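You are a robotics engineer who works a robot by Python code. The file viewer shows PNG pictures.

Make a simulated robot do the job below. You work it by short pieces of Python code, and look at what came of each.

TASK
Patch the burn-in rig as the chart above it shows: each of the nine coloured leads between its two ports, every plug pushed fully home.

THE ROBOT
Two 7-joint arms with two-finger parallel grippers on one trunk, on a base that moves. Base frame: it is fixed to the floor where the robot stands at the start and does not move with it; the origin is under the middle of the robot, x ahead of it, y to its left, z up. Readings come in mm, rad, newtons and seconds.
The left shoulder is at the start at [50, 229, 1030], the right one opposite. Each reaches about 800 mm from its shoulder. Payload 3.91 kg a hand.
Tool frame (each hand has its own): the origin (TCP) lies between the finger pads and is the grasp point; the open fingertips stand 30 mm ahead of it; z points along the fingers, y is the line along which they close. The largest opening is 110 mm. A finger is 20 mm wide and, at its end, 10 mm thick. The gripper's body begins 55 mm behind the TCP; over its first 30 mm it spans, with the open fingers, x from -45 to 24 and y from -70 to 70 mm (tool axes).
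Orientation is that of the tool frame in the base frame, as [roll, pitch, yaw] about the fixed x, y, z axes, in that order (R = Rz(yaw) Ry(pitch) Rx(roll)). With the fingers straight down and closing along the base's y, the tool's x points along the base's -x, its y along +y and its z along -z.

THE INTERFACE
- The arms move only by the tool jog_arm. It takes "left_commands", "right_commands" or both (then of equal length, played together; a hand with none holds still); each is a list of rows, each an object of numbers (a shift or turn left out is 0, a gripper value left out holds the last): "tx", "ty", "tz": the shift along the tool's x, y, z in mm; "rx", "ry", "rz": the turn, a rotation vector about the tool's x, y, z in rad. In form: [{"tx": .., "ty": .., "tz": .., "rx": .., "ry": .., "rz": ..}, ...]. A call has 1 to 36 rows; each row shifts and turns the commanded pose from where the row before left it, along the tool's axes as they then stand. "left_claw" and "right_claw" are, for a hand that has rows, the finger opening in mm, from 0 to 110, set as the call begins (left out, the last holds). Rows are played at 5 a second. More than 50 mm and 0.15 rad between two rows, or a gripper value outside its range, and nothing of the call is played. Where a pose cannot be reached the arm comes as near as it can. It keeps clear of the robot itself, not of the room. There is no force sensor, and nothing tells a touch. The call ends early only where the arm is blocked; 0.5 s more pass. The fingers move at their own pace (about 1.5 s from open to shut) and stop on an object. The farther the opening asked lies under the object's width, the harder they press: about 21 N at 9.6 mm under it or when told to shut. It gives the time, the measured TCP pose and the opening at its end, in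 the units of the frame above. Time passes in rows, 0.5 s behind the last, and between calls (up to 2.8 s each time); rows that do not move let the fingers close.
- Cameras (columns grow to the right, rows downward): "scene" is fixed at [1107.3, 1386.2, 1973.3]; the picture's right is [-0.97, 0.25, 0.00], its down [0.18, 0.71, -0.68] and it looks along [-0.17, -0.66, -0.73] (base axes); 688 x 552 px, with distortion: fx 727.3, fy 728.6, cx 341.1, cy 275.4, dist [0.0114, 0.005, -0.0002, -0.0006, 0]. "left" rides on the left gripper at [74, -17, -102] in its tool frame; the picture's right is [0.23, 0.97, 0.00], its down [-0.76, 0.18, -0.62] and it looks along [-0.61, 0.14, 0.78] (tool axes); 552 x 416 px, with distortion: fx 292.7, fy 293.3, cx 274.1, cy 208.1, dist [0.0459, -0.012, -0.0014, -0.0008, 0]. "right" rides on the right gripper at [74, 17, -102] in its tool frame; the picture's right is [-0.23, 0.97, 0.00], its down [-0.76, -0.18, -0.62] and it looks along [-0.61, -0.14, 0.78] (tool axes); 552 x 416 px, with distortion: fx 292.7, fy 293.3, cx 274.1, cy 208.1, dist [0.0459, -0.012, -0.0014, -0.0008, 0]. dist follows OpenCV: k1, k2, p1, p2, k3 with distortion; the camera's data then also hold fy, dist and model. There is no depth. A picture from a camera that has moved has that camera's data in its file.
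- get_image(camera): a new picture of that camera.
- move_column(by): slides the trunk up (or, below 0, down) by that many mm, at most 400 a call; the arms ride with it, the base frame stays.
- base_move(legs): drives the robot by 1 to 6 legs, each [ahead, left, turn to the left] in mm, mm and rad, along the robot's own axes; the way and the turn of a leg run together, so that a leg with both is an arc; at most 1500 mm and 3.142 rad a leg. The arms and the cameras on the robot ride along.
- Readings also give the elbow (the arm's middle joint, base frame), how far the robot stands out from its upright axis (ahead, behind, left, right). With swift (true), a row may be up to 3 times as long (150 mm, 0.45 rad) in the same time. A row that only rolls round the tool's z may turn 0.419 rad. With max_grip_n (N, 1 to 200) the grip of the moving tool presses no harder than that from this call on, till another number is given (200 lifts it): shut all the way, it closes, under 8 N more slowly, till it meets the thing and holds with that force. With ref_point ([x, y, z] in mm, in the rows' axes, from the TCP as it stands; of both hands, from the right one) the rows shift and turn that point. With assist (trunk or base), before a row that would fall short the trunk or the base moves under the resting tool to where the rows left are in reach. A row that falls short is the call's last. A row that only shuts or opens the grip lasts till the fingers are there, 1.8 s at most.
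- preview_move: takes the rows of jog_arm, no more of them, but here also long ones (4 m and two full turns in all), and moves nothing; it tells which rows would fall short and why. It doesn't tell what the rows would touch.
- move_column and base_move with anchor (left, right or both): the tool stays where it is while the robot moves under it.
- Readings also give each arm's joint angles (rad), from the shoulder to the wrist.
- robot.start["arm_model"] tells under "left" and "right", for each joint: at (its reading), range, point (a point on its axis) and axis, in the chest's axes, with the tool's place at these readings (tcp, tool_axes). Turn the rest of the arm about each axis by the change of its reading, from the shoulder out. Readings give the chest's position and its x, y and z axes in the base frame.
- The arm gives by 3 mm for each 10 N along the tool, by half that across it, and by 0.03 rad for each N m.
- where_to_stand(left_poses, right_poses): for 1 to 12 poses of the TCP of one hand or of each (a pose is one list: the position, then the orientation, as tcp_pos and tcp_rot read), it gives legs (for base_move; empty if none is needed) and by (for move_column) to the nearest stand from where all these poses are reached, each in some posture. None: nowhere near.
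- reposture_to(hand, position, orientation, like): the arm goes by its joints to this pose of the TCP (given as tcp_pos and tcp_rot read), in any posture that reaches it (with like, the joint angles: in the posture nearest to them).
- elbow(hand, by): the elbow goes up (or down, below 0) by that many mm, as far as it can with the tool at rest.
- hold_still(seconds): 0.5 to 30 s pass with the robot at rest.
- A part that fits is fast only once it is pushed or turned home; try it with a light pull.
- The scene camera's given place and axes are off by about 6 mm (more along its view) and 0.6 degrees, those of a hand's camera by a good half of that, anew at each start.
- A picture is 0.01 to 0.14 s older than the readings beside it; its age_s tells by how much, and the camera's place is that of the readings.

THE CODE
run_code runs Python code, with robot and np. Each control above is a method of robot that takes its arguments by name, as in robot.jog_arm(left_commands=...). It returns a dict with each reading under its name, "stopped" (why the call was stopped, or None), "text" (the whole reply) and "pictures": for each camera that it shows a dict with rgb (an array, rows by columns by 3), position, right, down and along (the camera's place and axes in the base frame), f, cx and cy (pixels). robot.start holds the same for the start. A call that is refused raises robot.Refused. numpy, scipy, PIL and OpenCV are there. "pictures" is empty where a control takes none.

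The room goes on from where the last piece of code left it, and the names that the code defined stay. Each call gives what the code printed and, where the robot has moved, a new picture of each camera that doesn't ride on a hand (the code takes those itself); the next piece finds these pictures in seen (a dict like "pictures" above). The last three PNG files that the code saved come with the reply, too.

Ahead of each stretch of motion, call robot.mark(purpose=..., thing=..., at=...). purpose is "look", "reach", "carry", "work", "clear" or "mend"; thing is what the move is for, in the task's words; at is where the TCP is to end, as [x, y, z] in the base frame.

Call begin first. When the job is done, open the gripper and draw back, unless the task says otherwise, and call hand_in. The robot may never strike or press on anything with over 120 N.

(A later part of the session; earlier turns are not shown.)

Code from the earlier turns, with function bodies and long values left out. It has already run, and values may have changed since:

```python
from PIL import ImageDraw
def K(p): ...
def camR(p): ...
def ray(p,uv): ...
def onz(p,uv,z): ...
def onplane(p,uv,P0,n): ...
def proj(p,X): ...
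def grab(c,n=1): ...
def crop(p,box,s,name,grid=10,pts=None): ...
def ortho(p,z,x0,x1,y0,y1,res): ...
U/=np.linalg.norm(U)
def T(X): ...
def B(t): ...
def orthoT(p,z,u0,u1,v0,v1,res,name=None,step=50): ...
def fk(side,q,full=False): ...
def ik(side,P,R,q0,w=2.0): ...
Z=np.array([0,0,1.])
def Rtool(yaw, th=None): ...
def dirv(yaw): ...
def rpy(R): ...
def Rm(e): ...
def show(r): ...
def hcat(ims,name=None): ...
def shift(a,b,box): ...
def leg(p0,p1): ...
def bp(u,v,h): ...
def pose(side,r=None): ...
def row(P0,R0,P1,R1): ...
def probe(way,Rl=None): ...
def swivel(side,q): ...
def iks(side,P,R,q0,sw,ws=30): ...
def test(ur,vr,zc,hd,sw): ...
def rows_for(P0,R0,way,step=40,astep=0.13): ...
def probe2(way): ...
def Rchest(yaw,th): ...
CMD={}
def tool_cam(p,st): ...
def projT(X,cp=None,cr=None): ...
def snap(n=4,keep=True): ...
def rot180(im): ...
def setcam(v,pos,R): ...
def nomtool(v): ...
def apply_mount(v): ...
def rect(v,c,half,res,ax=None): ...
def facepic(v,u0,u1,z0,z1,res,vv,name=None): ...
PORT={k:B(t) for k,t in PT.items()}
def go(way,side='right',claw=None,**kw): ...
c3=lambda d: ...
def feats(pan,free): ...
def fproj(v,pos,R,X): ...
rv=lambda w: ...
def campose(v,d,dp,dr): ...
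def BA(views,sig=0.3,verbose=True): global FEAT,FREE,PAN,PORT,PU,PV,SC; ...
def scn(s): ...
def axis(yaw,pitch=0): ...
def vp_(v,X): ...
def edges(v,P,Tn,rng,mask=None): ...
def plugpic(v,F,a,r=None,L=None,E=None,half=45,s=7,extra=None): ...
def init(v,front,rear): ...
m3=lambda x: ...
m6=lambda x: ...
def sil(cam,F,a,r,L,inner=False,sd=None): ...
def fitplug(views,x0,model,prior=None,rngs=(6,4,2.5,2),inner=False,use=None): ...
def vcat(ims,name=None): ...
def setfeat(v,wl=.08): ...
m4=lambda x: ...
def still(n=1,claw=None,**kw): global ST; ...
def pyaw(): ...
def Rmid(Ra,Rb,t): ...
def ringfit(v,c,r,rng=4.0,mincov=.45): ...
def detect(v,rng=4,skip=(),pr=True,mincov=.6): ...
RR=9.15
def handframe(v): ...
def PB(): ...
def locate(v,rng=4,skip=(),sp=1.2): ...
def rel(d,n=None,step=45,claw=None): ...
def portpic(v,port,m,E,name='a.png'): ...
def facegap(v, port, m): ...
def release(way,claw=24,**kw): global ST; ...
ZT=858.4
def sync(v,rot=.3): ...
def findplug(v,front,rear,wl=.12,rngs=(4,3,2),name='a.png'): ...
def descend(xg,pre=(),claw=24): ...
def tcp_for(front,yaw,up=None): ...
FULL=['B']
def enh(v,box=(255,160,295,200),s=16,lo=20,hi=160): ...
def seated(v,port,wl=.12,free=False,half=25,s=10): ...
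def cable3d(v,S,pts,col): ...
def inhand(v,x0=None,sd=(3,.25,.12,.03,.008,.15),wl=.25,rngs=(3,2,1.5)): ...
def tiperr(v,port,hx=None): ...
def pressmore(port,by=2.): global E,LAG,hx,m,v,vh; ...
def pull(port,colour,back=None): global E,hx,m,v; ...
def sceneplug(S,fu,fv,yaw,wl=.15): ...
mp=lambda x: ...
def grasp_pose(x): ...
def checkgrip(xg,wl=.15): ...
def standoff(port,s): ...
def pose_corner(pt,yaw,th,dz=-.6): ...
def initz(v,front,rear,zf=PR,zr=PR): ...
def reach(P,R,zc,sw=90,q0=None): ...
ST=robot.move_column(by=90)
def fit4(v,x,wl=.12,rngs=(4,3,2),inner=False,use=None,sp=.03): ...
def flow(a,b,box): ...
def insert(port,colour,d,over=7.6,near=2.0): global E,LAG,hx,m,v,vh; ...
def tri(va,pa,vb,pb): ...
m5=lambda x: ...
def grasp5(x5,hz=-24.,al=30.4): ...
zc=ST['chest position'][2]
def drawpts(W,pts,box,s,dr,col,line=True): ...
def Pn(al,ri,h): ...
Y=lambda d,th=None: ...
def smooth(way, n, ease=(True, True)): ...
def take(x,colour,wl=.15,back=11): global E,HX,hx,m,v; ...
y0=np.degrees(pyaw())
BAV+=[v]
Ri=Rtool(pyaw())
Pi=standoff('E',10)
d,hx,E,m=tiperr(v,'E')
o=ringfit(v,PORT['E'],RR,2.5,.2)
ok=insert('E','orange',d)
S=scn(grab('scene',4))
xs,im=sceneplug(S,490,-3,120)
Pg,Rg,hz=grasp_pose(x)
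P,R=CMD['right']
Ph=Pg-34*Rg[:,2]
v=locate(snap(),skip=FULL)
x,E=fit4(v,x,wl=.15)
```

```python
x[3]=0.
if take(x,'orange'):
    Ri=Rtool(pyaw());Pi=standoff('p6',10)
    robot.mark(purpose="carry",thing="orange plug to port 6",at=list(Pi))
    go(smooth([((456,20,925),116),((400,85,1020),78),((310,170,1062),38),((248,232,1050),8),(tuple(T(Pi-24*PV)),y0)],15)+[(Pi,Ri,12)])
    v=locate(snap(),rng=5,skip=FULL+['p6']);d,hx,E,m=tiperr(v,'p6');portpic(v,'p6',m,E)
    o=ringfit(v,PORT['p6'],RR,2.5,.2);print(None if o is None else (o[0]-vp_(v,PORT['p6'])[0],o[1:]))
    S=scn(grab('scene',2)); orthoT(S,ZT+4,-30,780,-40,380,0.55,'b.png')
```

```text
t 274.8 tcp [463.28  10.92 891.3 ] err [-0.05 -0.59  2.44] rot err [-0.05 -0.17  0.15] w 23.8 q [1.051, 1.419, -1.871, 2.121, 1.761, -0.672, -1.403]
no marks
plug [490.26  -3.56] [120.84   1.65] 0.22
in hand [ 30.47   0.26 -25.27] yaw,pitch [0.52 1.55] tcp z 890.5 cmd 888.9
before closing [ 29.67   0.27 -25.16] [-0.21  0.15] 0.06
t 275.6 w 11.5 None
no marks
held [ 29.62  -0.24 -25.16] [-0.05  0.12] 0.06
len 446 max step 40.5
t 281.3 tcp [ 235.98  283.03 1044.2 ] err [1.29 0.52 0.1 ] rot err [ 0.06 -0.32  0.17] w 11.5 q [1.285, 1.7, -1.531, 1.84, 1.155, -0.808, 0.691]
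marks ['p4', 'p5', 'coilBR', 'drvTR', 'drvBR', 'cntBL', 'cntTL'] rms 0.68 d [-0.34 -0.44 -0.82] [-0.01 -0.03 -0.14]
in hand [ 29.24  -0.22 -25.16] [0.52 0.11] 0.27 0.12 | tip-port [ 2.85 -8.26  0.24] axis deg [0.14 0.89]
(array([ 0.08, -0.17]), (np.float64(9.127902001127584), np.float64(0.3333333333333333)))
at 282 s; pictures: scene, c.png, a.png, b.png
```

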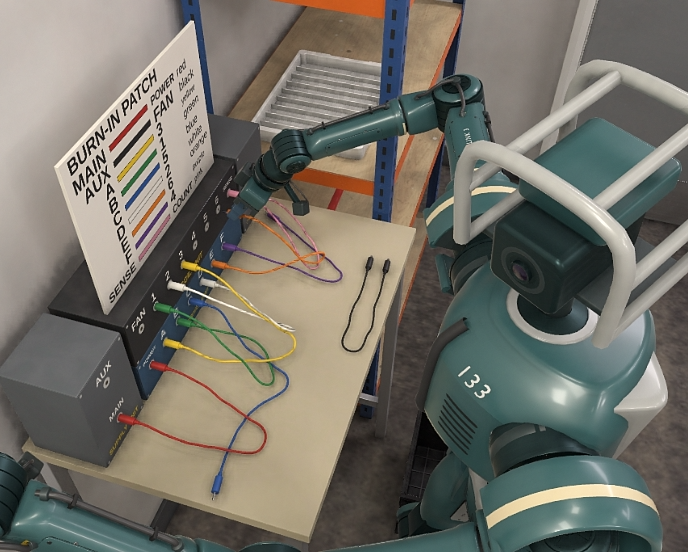

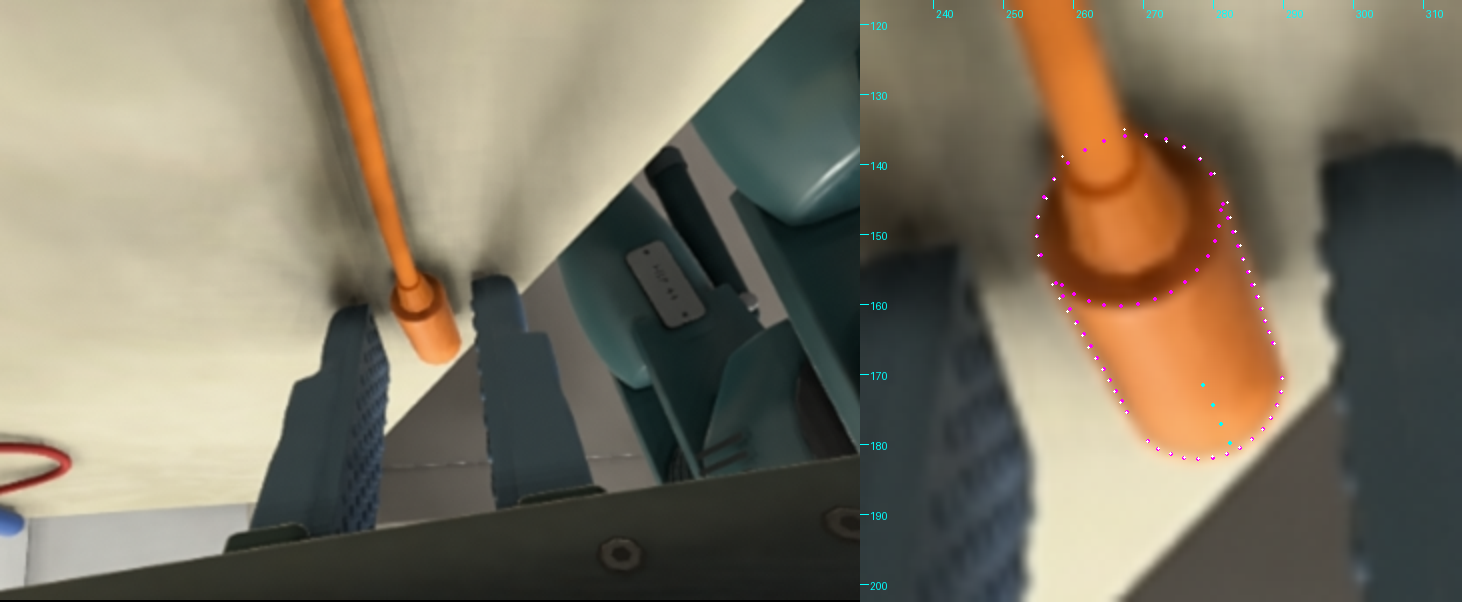

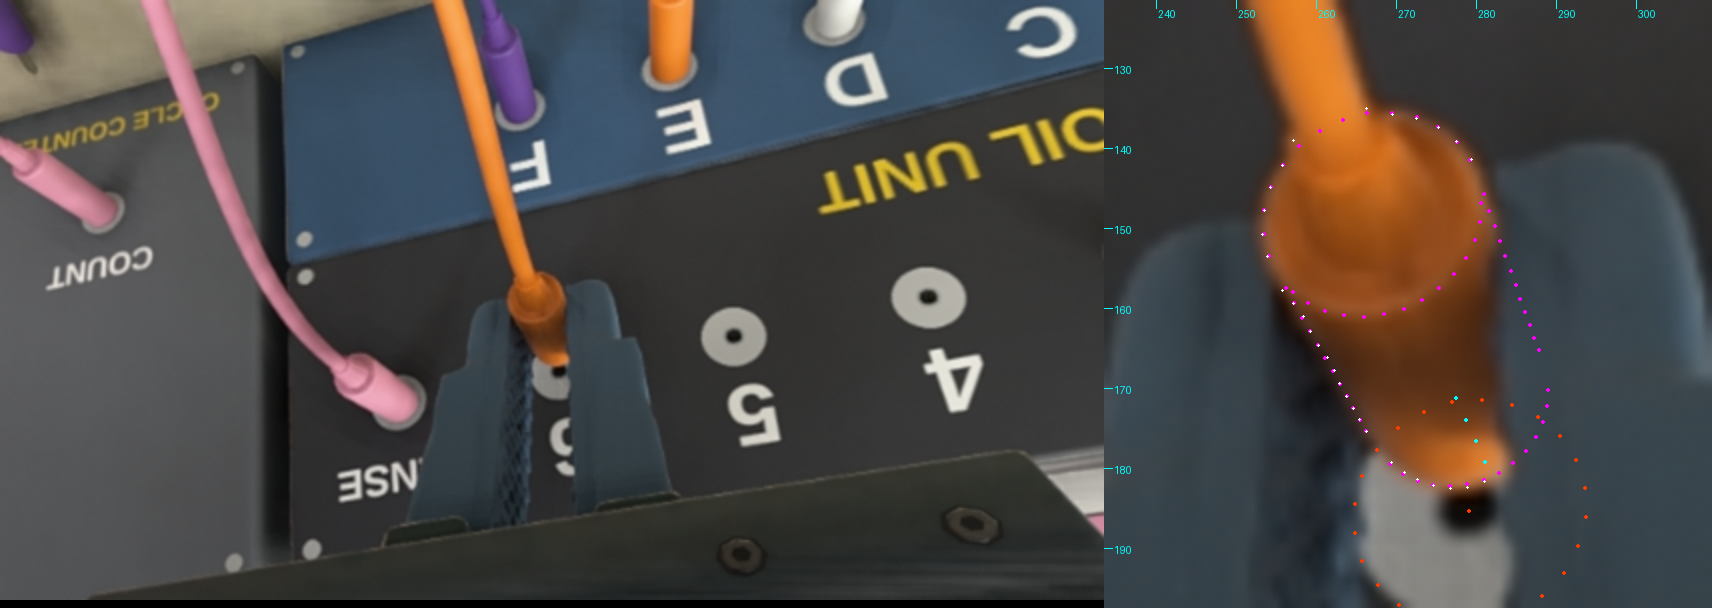

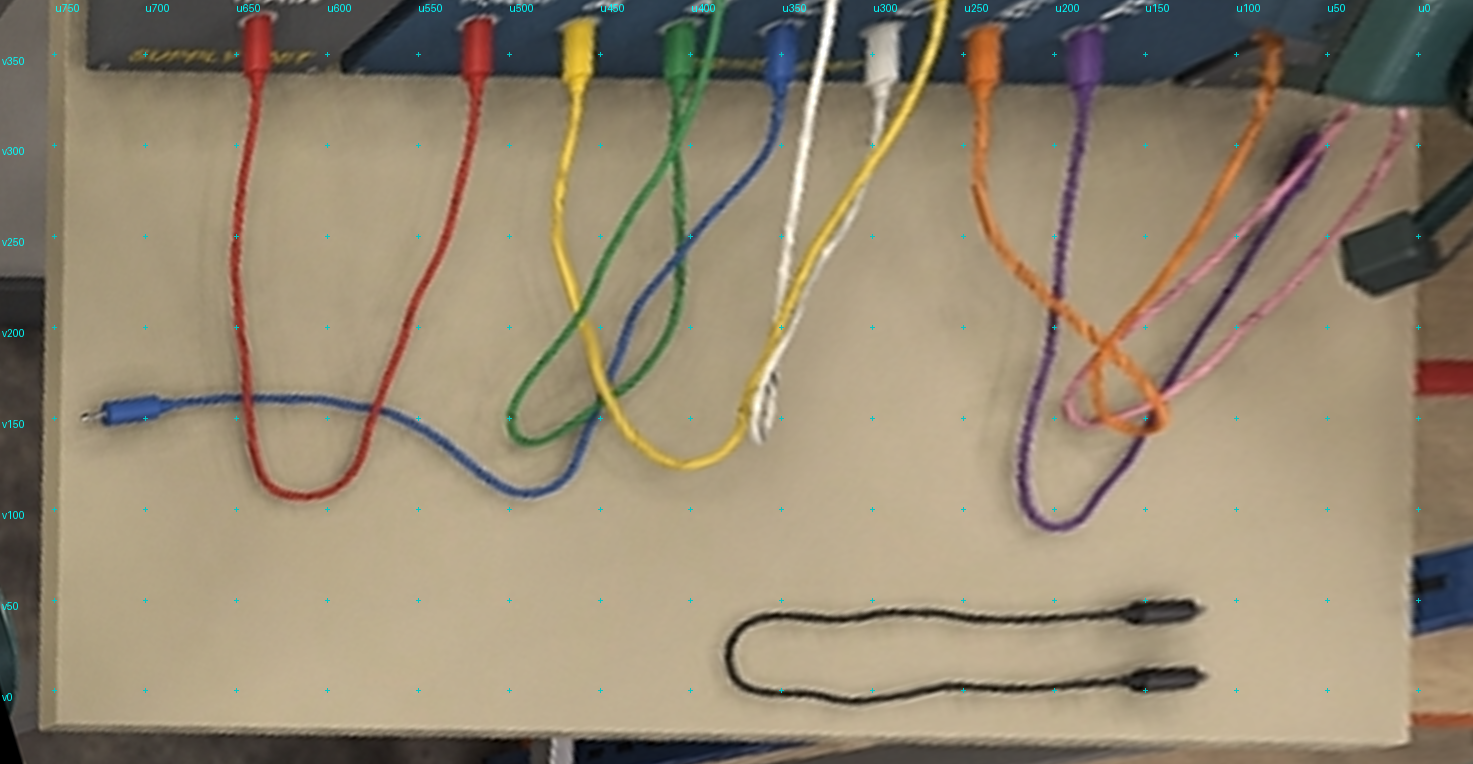

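```python
v['obs']['p6']=o[0]
BAV+=[v];BA(BAV,sig=.15,verbose=False)
d,hx,E,m=tiperr(v,'p6')
ok=insert('p6','orange',d);print(ok)
if ok: print(pull('p6','orange'),FULL)
S=scn(grab('scene',4)); orthoT(S,ZT+4,-30,780,-40,380,0.55,'b.png')
```

```text
mount [-0.6   0.36  1.34] +- [0.34 0.34 0.52] [-0.28 -0.08  0.06] scene [0.98 2.26 2.05] [ 0.05  0.81 -0.52]
panel [551.63 338.1  919.01   0.84  52.95  99.98] +- [0.38 0.49 0.42 0.39 0.06 0.13]
rms [0.28, 1.38, 0.09, 0.07, 0.09, 0.04, 0.05, 0.03, 0.02, 0.04, 0.05, 0.02, 0.05, 0.03, 0.05]
in hand [ 29.23  -0.23 -25.16] [0.51 0.11] 0.27 0.12 | tip-port [ 2.82 -8.16  0.32] axis deg [0.24 0.76]
t 282.6 tcp [ 232.81  291.28 1042.5 ] err [ 1.13  2.66 -0.99] rot err [ 0.16 -0.24  0.38] w 11.5 q [1.283, 1.684, -1.531, 1.81, 1.168, -0.799, 0.672]
marks ['p4', 'p5', 'coilBR', 'drvTR', 'drvBR', 'cntBL', 'cntTL'] rms 0.07 d [ 0.57  0.14 -0.27] [ 0.02  0.09 -0.11]
in hand [ 29.19  -0.24 -25.16] [0.4  0.08] 0.28 0.09 | tip-port [-0.4  -1.49 -1.79] axis deg [0.14 0.66]
t 284.0 tcp [ 234.04  290.42 1044.8 ] err [ 2.06  1.79 -0.17] rot err [ 0.06 -0.32  0.23] w 11.5 q [1.285, 1.684, -1.525, 1.808, 1.173, -0.805, 0.667]
marks ['p4', 'p5', 'coilBR', 'drvTR', 'drvBR', 'cntBL', 'cntTL'] rms 0.06 d [1.62 0.74 0.64] [ 0.05 -0.02 -0.08]
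in hand [ 29.2   -0.23 -25.16] [0.44 0.07] 0.28 0.09 | tip-port [-0.19 -1.36  0.3 ] axis deg [0.15 0.71]
t 285.1 tcp [ 233.68  296.37 1044.2 ] err [ 1.72  0.39 -0.17] rot err [ 0.11 -0.14  0.14] w 11.5 q [1.283, 1.665, -1.522, 1.78, 1.183, -0.806, 0.653]
marks ['p4', 'p5', 'coilBR', 'drvTR', 'drvBR', 'cntBL', 'cntTL'] rms 0.05 d [ 1.21  0.66 -0.15] [-0.01 -0.01 -0.07]
in hand [ 29.17  -0.23 -25.16] [0.52 0.1 ] 0.27 0.09 | tip-port [-0.03  4.35 -0.54] axis deg [0.26 0.67]
t 286.2 tcp [ 232.85  307.3  1044.5 ] err [ 1.1  -3.78  0.13] rot err [0.51 0.41 0.52] w 11.5 q [1.286, 1.628, -1.51, 1.728, 1.216, -0.826, 0.616]
marks ['p4', 'p5', 'coilBR', 'drvTR', 'cntBL', 'cntTL'] rms 0.06 d [ 0.85  0.95 -0.12] [-0.03 -0.   -0.01]
in hand [ 29.    -0.19 -25.16] [1.11 0.08] 0.27 0.09 | tip-port [ 0.03 14.35 -0.41] axis deg [0.28 0.51]
gap 0.31 side 0.09 range bias -1.28
lag 6.8
True
in hand [ 29.01  -0.19 -25.16] [1.11 0.08] 0.27 0.09 | tip-port [ 0.03 14.35 -0.41] axis deg [0.28 0.51]
t 286.9 tcp [ 232.81  306.86 1044.2 ] err [ 0.94  4.33 -0.17] rot err [ 0.11 -0.49  0.39] w 11.5 q [1.279, 1.642, -1.51, 1.747, 1.194, -0.806, 0.639]
marks ['p4', 'p5', 'coilBR', 'drvTR', 'cntBL', 'cntTL'] rms 0.04 d [0.9  1.29 0.72] [-0.06  0.04 -0.06]
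in hand [ 29.23  -0.24 -25.16] [0.33 0.07] 0.28 0.07 | tip-port [-0.01 14.57 -0.43] axis deg [0.26 0.64]
plug moved 0.22 cmd-actual [-2.46 -4.82  1.05]
True ['B', 'COUNT', 'F', 'SENSE', 'D', 'A', 'C', 'p3', 'p2', 'MAIN', 'POWER', 'p1', 'E', 'p6']
at 287 s; pictures: scene, a.png, b.png
```

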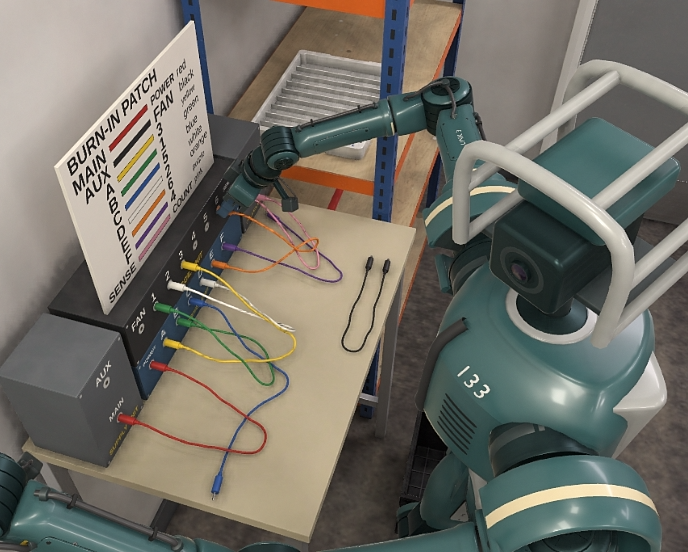

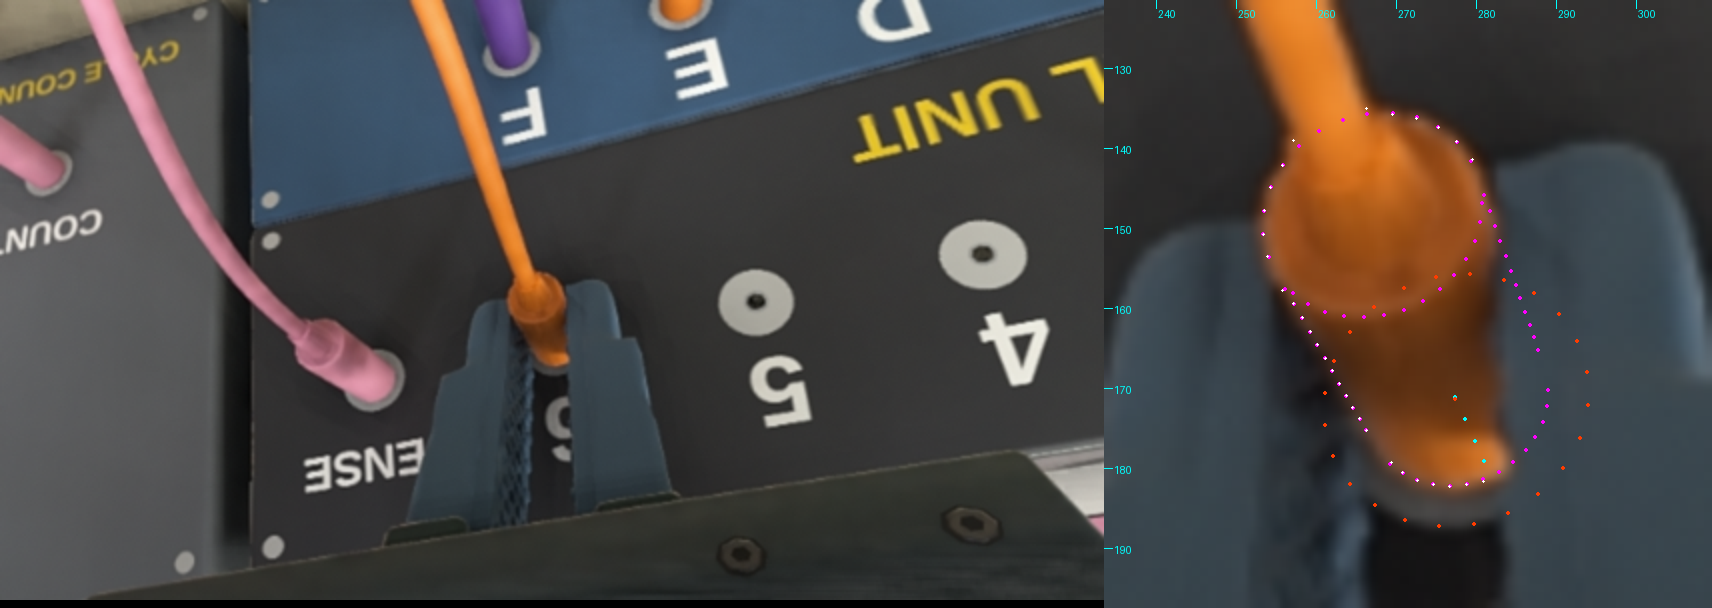

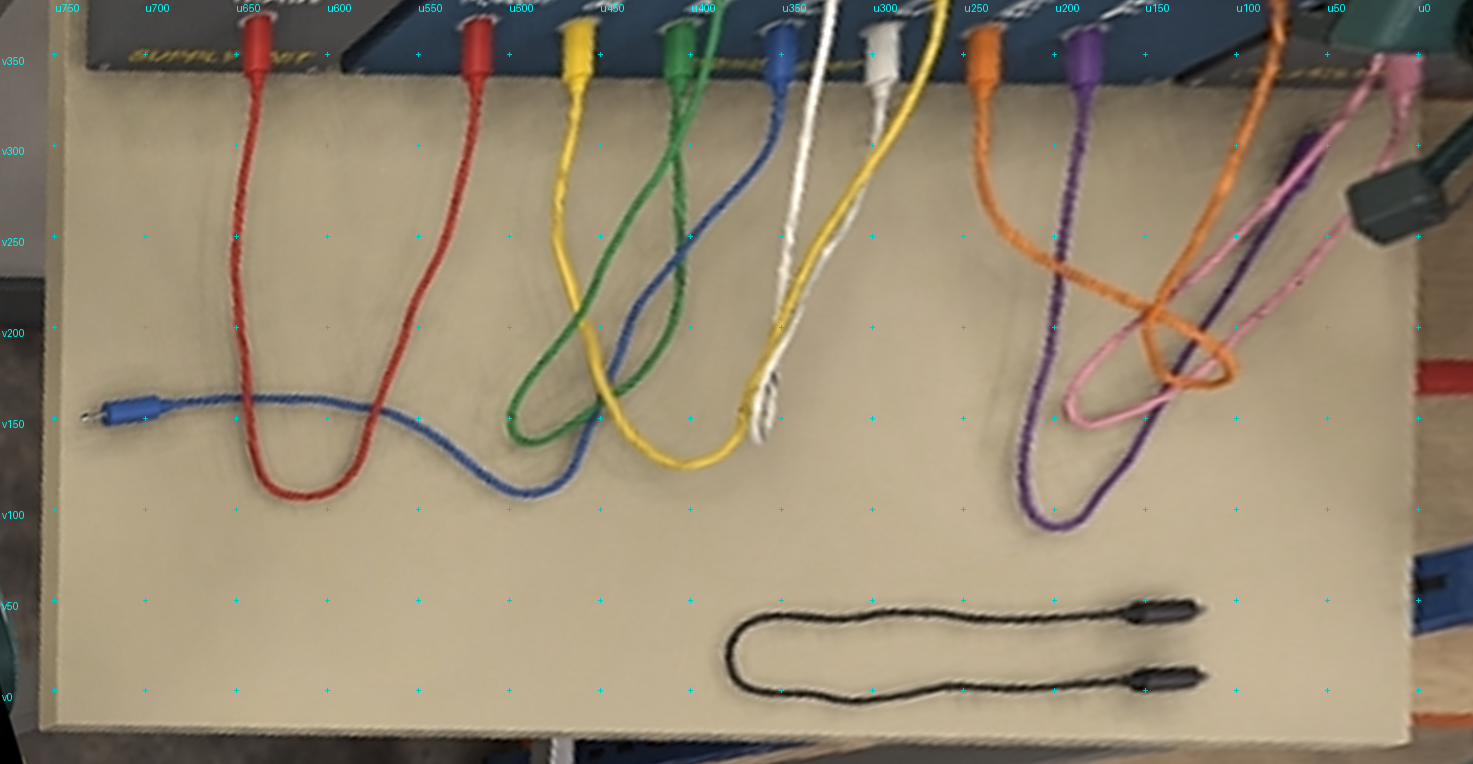

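```python
print('cam',T(S['position']))
hcat([crop(S,(240,0,470,260),4,None,grid=20),crop(S,(335,330,425,450),8,None,grid=20)],'a.png')
for p in [(362,418),(376,418),(368,410)]: print(p,T(onz(S,p,0)))
xs,im=sceneplug(S,61,302,-22);im.save('c.png')
```

```text
cam [1206.49 -189.12 1975.35]
(362, 418) [-17.11  71.23   0.  ]
(376, 418) [-29.87  28.93   0.  ]
(368, 410) [-51.07  60.65   0.  ]
scene plug [ 59.44 301.26] -25.2 0.24
at 287 s; pictures: a.png, c.png
```

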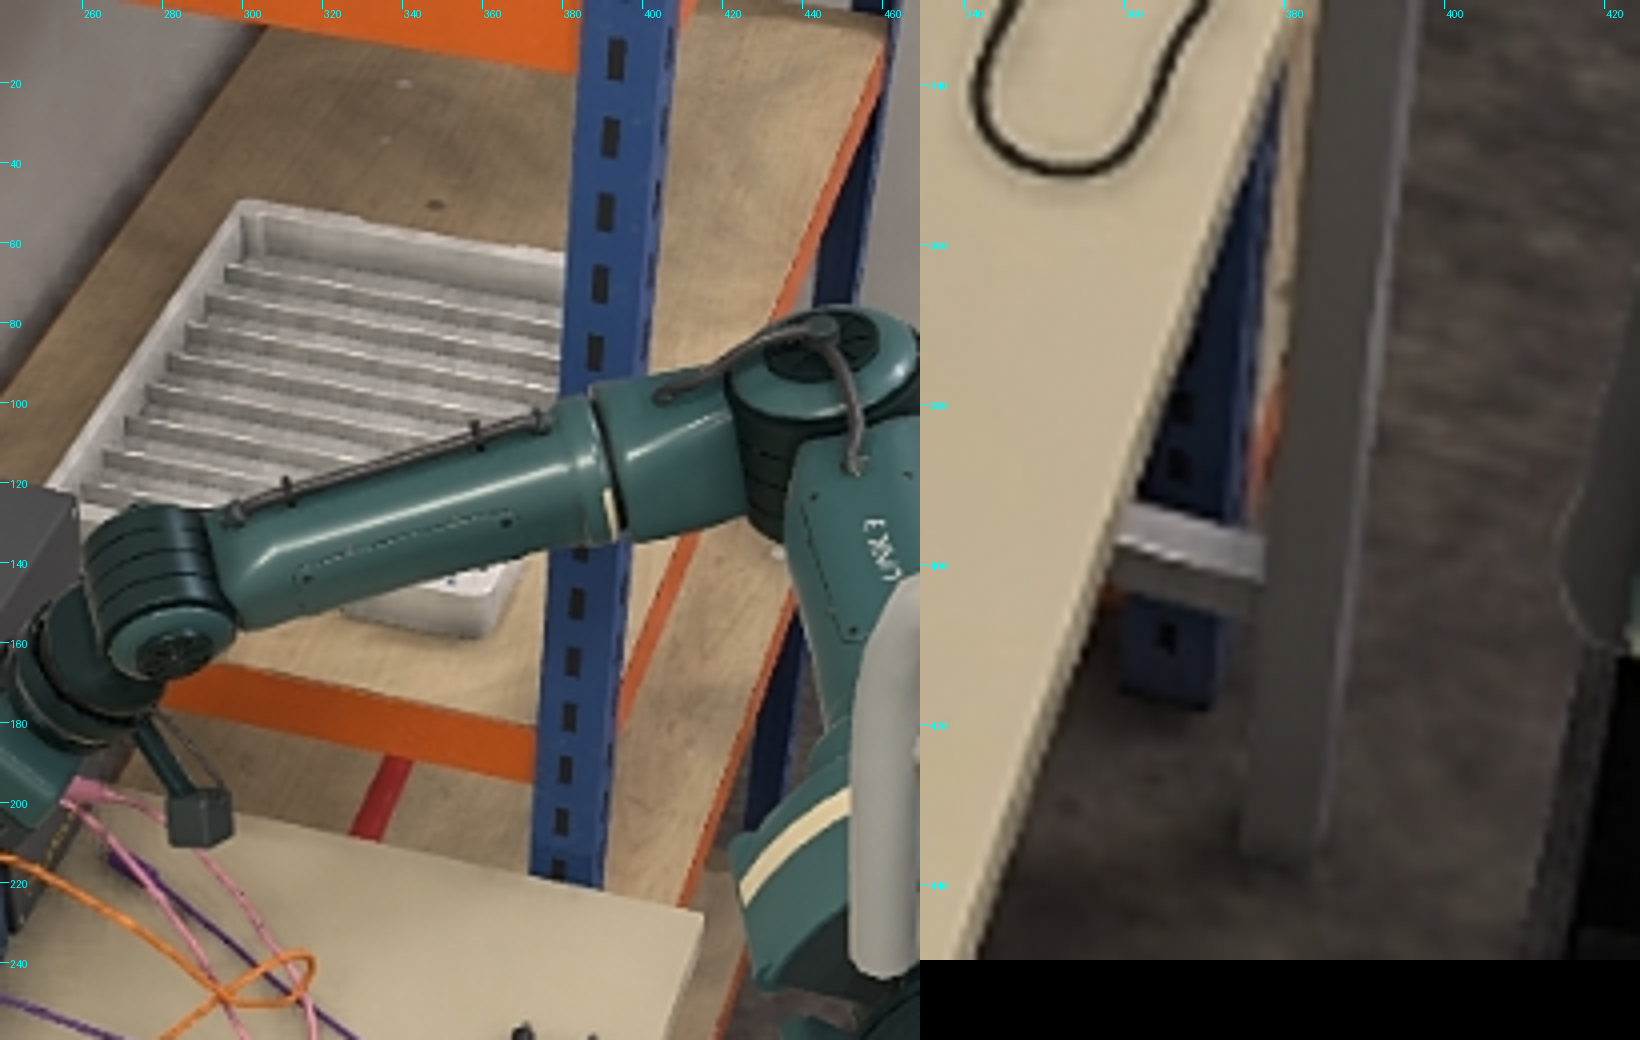

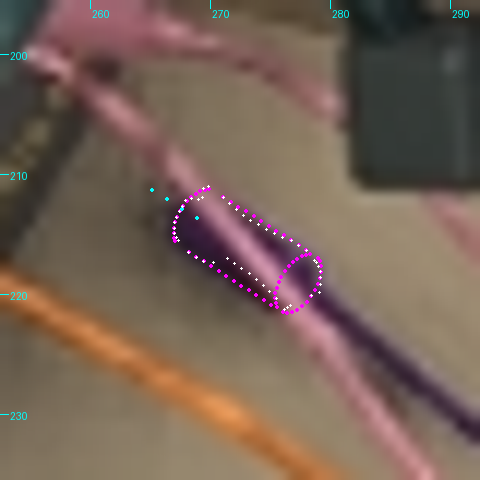

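```python
def onu(W,p,u):
    d=ray(W,p);t=(u-T(W['position'])[0])/(d@U);return T(W['position']+t*d)
print('beam',onu(S,(330,173),-22),onu(S,(330,187),-22))
P,R=CMD['right'];Rg=Y(-24);Ph=B([72,208,922])
print(reach(Ph,Rg,zc),reach(B([73,272,889]),Rg,zc))
robot.mark(purpose="reach",thing="purple plug",at=list(B([73,272,889])))
release([(P-36*R[:,2]+2*PV,R,18),(B([160,228,1082]),Y(-12)),(B([82,198,1015]),Rg),(B([71,198,950]),Rg),(Ph,Rg,20)],claw=20,step=45)
v=locate(snap(),skip=FULL);sync(v)
S=scn(grab('scene',2))
x,E=fit4(v,[60,301.5,np.radians(-24)],wl=.15)
hcat([crop(v,(0,0,552,416),2,None,grid=50),plugpic(v,*mp(x),E=E[0],half=35,s=8)],'a.png');print(T(np.array(ST['right_elbow'])))
```

```text
beam [-22.   180.88 948.28] [-22.   180.77 907.96]
(np.float64(0.0), array([ 2.22,  2.07, -2.47,  1.6 ,  0.87, -0.76,  0.68]), 454, array([ 121., -178., 1168.])) (np.float64(0.0), array([-0.42,  1.18,  0.18,  1.3 ,  0.91, -0.69,  0.65]), 510, array([ 135., -108., 1152.]))
t 290.3 tcp [ 72.97 207.87 922.8 ] err [ 0.97 -0.13  0.8 ] w 20.5 q [1.258, 1.789, -1.969, 1.593, 0.892, -0.431, 1.138]
marks ['drvBR', 'cntBL', 'cntBR'] rms 0.03 d [1.15 1.22 0.79] [-0.04 -0.02  0.05]
sync [ 2.52  1.23 -0.85] [0.06 0.11 0.27]
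plug [ 58.82 303.44] [-25.91   1.18] 0.09
[ 115.16 -123.59 1271.9 ]
at 290 s; pictures: scene, a.png
```

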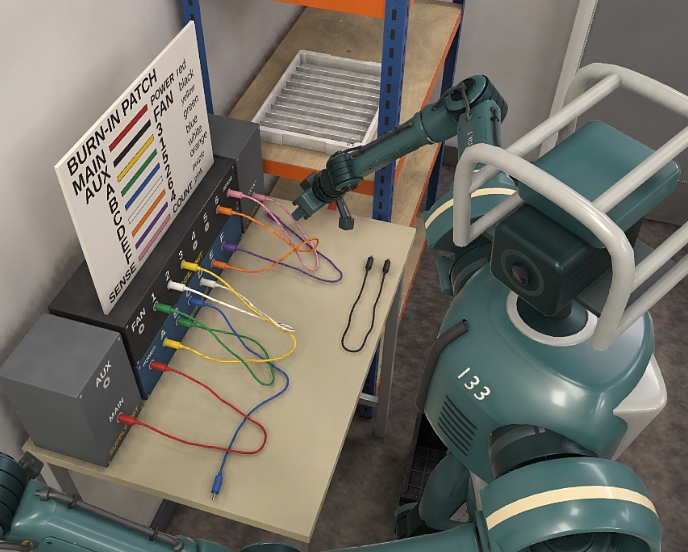

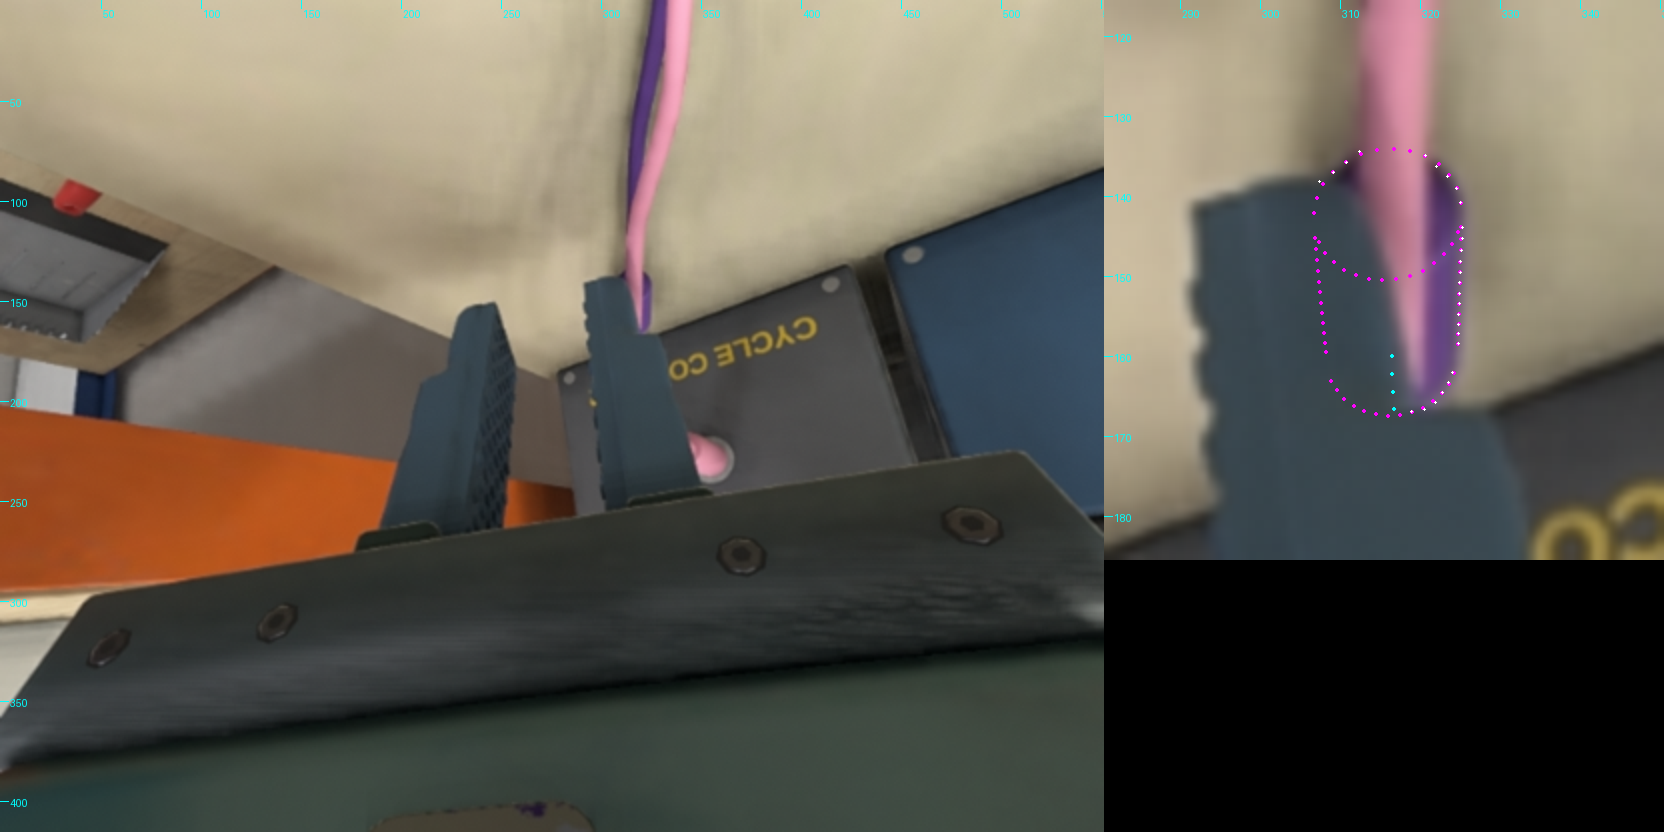

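```python
print(cable3d(v,S,[(339,5),(337,45),(328,80),(319,110),(316,135),(318,155)],'pink').round())
for p in [(339,5),(337,45),(328,80),(319,110),(316,135),(318,155)]:
    r=crop(v,(p[0]-1,p[1]-1,p[0]+1,p[1]+1),1,None,grid=0);print(p,[tuple(T(onz(v,p,z))[:2].round()) for z in (880,890,900,910)])
im=crop(S,(245,180,335,285),10,None,grid=0);dr=ImageDraw.Draw(im)
for z,col in ((880,(255,0,0)),(890,(0,255,0)),(900,(0,0,255)),(910,(0,0,0))):
    drawpts(S,[onz(v,p,z) for p in [(339,5),(337,45),(328,80),(319,110),(316,135),(318,155)]],(245,180,335,285),10,dr,col,False)
im.save('a.png')
```

```text
[[126. 170. 893.  71.]
 [118. 196. 880.  40.]
 [110. 205. 884.  49.]
 [100. 215. 887.  66.]
 [ 72. 278. 860.  26.]
 [ 66. 291. 868.  28.]]
(339, 5) [(np.float64(124.0), np.float64(182.0)), (np.float64(126.0), np.float64(173.0)), (np.float64(127.0), np.float64(164.0)), (np.float64(129.0), np.float64(155.0))]
(337, 45) [(np.float64(118.0), np.float64(196.0)), (np.float64(120.0), np.float64(185.0)), (np.float64(123.0), np.float64(174.0)), (np.float64(125.0), np.float64(164.0))]
(328, 80) [(np.float64(108.0), np.float64(210.0)), (np.float64(112.0), np.float64(197.0)), (np.float64(115.0), np.float64(185.0)), (np.float64(119.0), np.float64(172.0))]
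(319, 110) [(np.float64(96.0), np.float64(225.0)), (np.float64(101.0), np.float64(211.0)), (np.float64(106.0), np.float64(197.0)), (np.float64(112.0), np.float64(182.0))]
(316, 135) [(np.float64(85.0), np.float64(245.0)), (np.float64(91.0), np.float64(228.0)), (np.float64(98.0), np.float64(211.0)), (np.float64(104.0), np.float64(195.0))]
(318, 155) [(np.float64(75.0), np.float64(268.0)), (np.float64(83.0), np.float64(248.0)), (np.float64(90.0), np.float64(229.0)), (np.float64(98.0), np.float64(209.0))]
at 290 s; pictures: a.png
```

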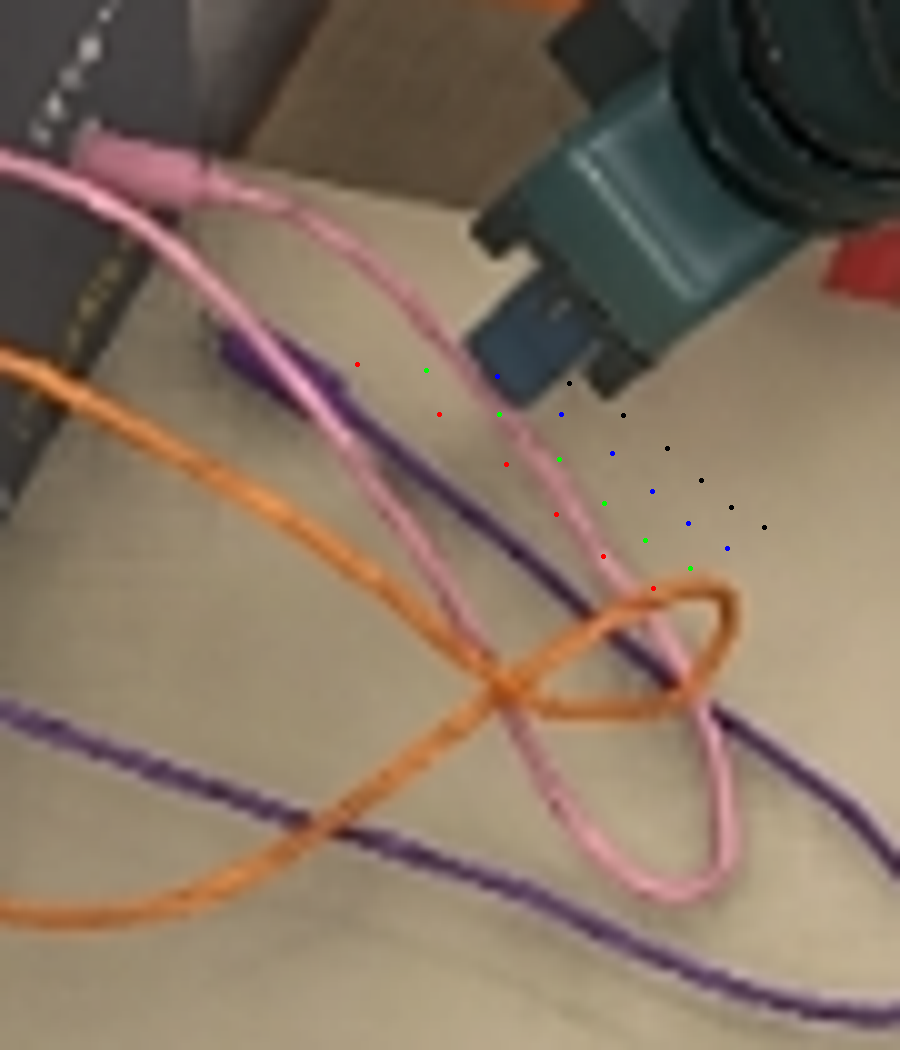

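```python
x=np.array([59.2,302.5,np.radians(-25),0.]);Pg,Rg,hz=grasp_pose(x);Pg=Pg-2*dirv(x[2]);Ph=Pg-20*Rg[:,2]
go([(B([69,208,903]),Rg,12),(B([72,238,903]),Rg,16),(Ph,Rg,13)])
v=locate(snap(),skip=FULL)
S=scn(grab('scene',2))
x,E=fit4(v,x,wl=.15)
hcat([crop(v,(0,0,552,416),2,None,grid=0),vcat([plugpic(v,*mp(x),E=E[0],half=35,s=6),crop(S,(245,180,335,250),6,None,grid=0)])],'a.png')
```

```text
t 291.9 tcp [ 76.05 263.49 906.7 ] err [-1.77  0.93  1.46] rot err [0.23 0.06 0.45] w 20.5 q [1.243, 1.599, -1.962, 1.382, 1.021, -0.417, 1.093]
marks ['drvBR'] rms 0.01 d [ 1.49 -0.4  -0.45] [0.01 0.01 0.03]
plug [ 58.05 302.97] [-25.32   1.38] 0.08
at 292 s; pictures: scene, a.png
```

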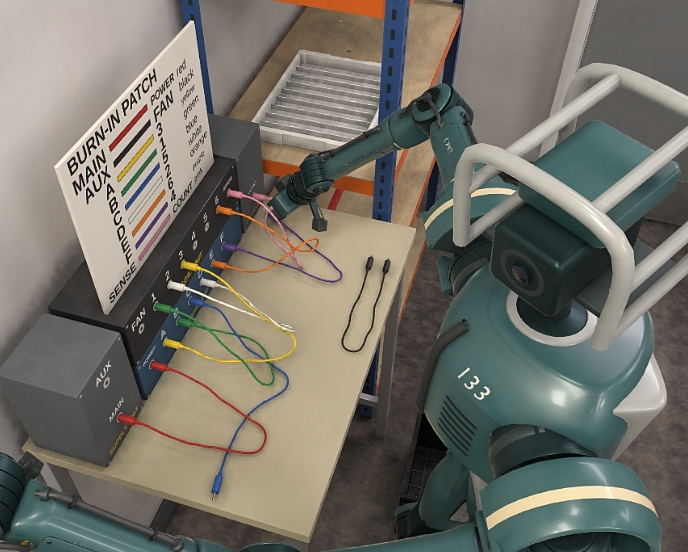

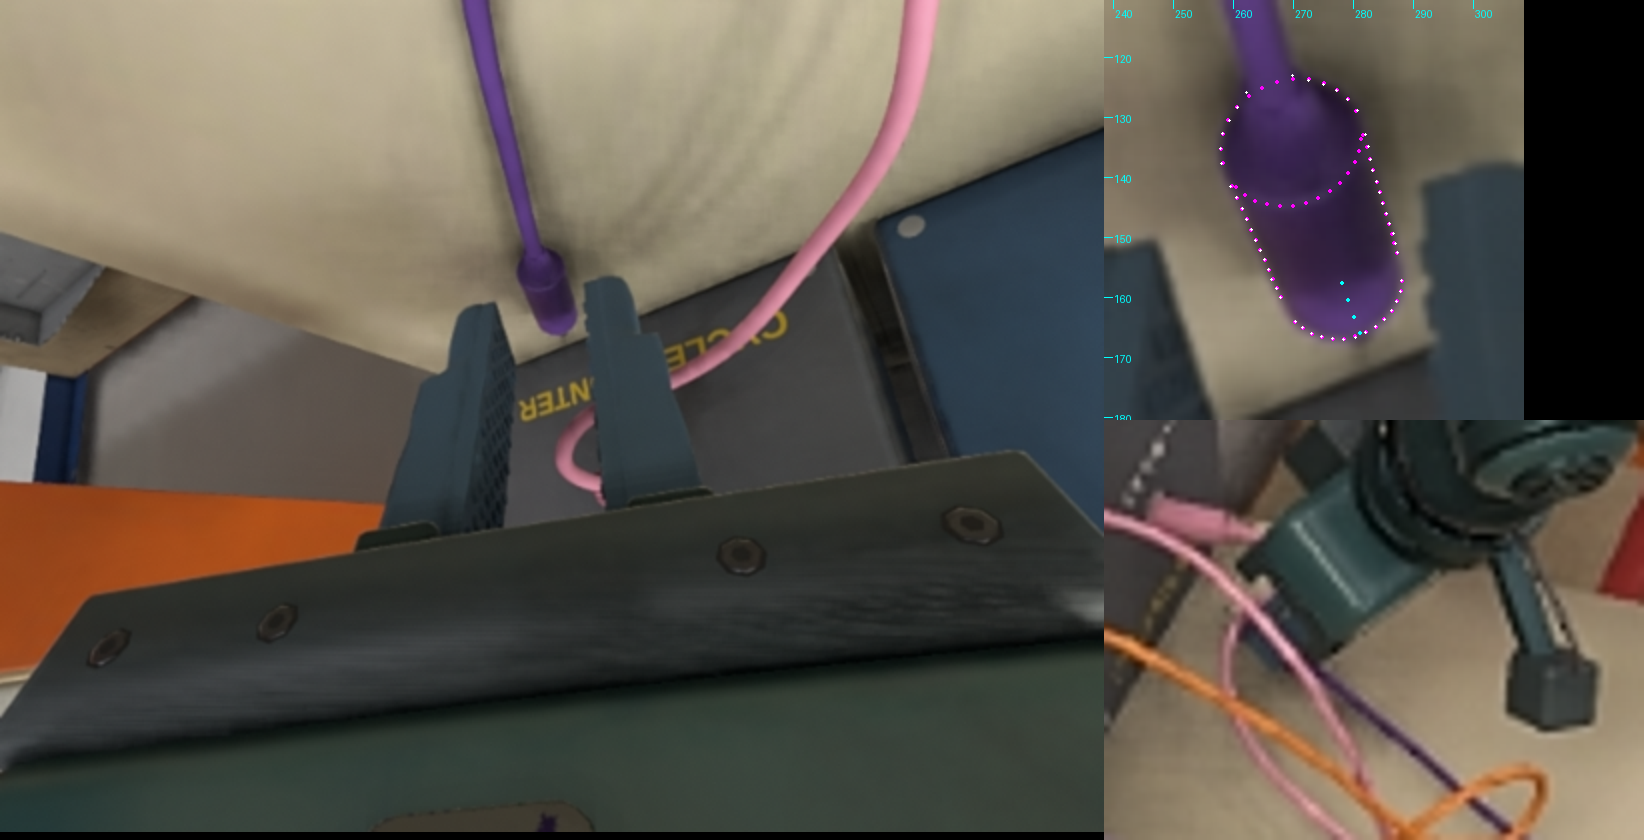

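```python
sync(v);x[3]=0.;AH=31.8
ok=take(x,'purple',back=9);AH=30.6;print(ok)
S=scn(grab('scene',2));hcat([crop(v,(0,0,552,300),2,None,grid=0),crop(S,(235,170,355,290),5,None,grid=0)],'a.png')
```

```text
sync [-0.8   0.09  0.72] [0.13 0.06 0.36]
t 292.6 tcp [ 70.59 274.31 890.5 ] err [-1.06  0.08  1.64] rot err [ 0.07 -0.33  0.13] w 20.6 q [1.21, 1.527, -1.984, 1.285, 1.052, -0.356, 1.108]
marks ['drvBR', 'cntBL'] rms 0.02 d [ 1.25 -0.03 -0.33] [-0.01  0.01  0.02]
plug [ 58.71 303.19] [-25.44   1.23] 0.19
in hand [ 30.93  -0.45 -24.78] yaw,pitch [-0.23  1.05] tcp z 889.8 cmd 888.9
before closing [ 31.32  -0.38 -25.16] [0.12 0.01] 0.06
t 293.4 w 11.7 None
marks ['drvBR', 'cntBL'] rms 0.01 d [ 1.01  0.   -0.23] [ 0.01 -0.    0.01]
held [ 31.38  -0.28 -25.15] [0.43 0.07] 0.1
True
at 293 s; pictures: scene, c.png, a.png
```

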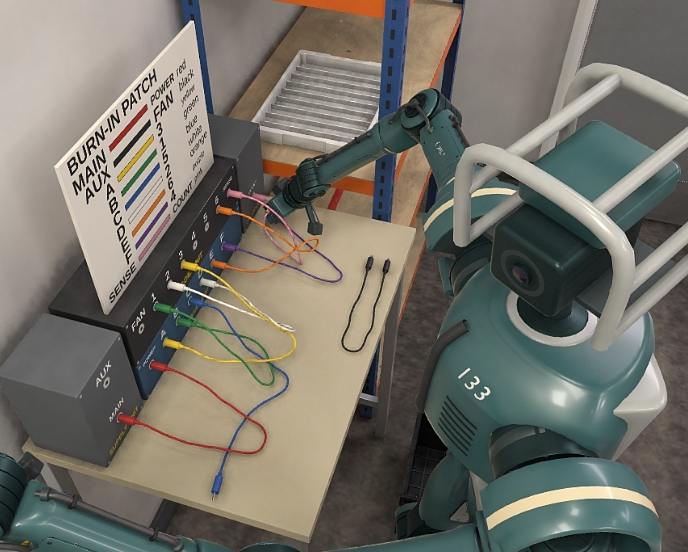

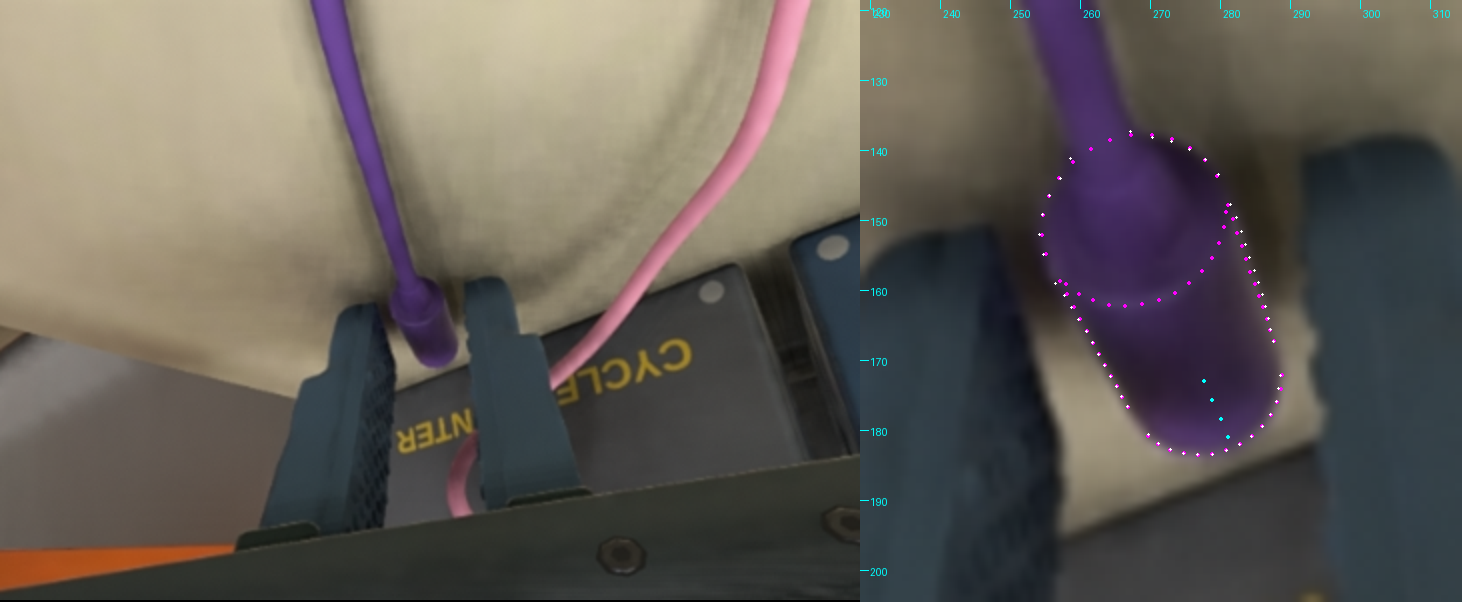

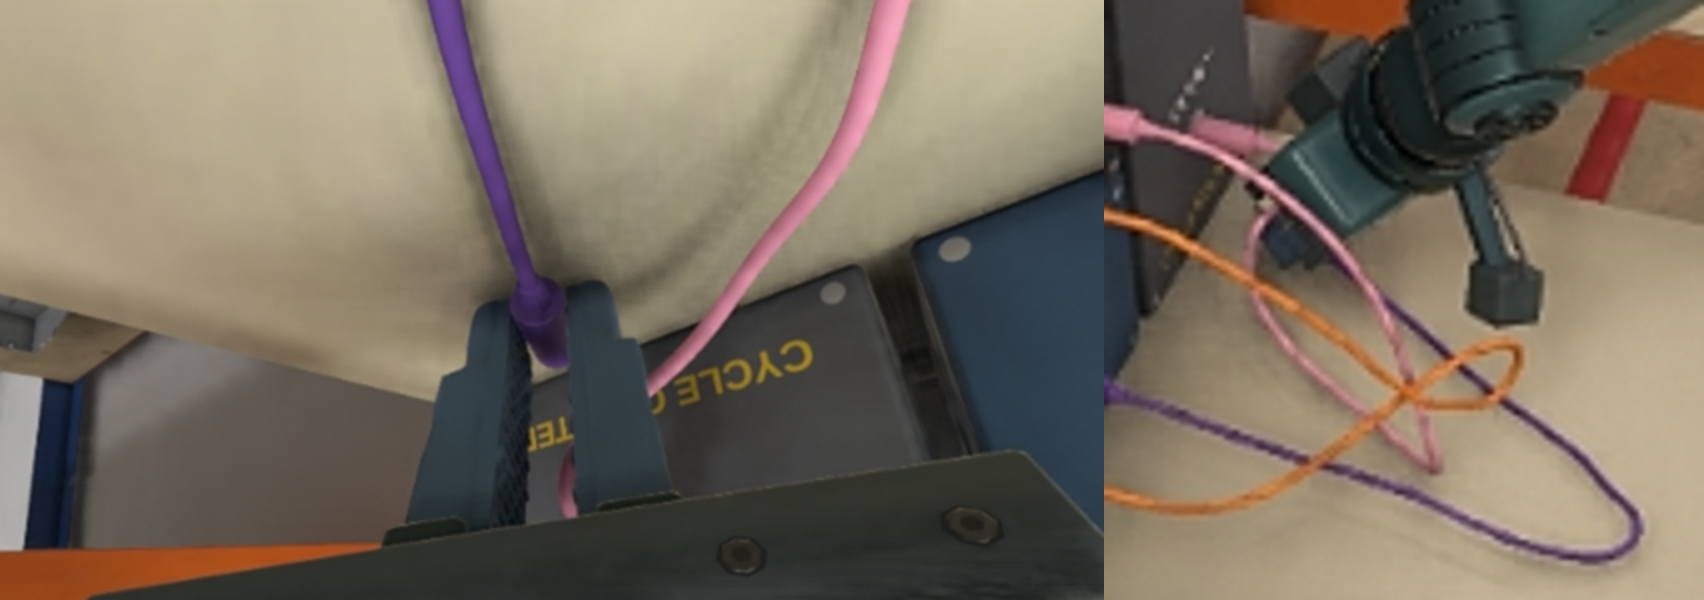

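```python
Ri=Rtool(pyaw());Pi=standoff('p4',10)
robot.mark(purpose="carry",thing="purple plug to port 4",at=list(Pi))
P,R=CMD['right']
W=[(B([73,262,895]),R,12),(B([71,240,899]),R,22)]
keep=CMD['right'];CMD['right']=(B([71,240,899]),R)
W+=smooth([((68,214,922),-25),((72,196,1000),-22),((125,160,1112),-10),((240,138,1155),8)],13,ease=(False,True));CMD['right']=keep
go(W)
S=scn(grab('scene',2)); orthoT(S,ZT+4,-30,780,-40,380,0.55,'b.png');crop(S,(210,130,410,330),5,'a.png',grid=0)
```

```text
len 369 max step 33.5
t 297.3 tcp [ 239.05  137.01 1154.8 ] err [-0.95 -0.99 -0.2 ] rot err [-0.09 -0.03 -0.22] w 11.7 q [1.3, 2.239, -1.271, 2.295, 1.552, -0.939, 0.353]
at 297 s; pictures: scene, b.png, a.png
```

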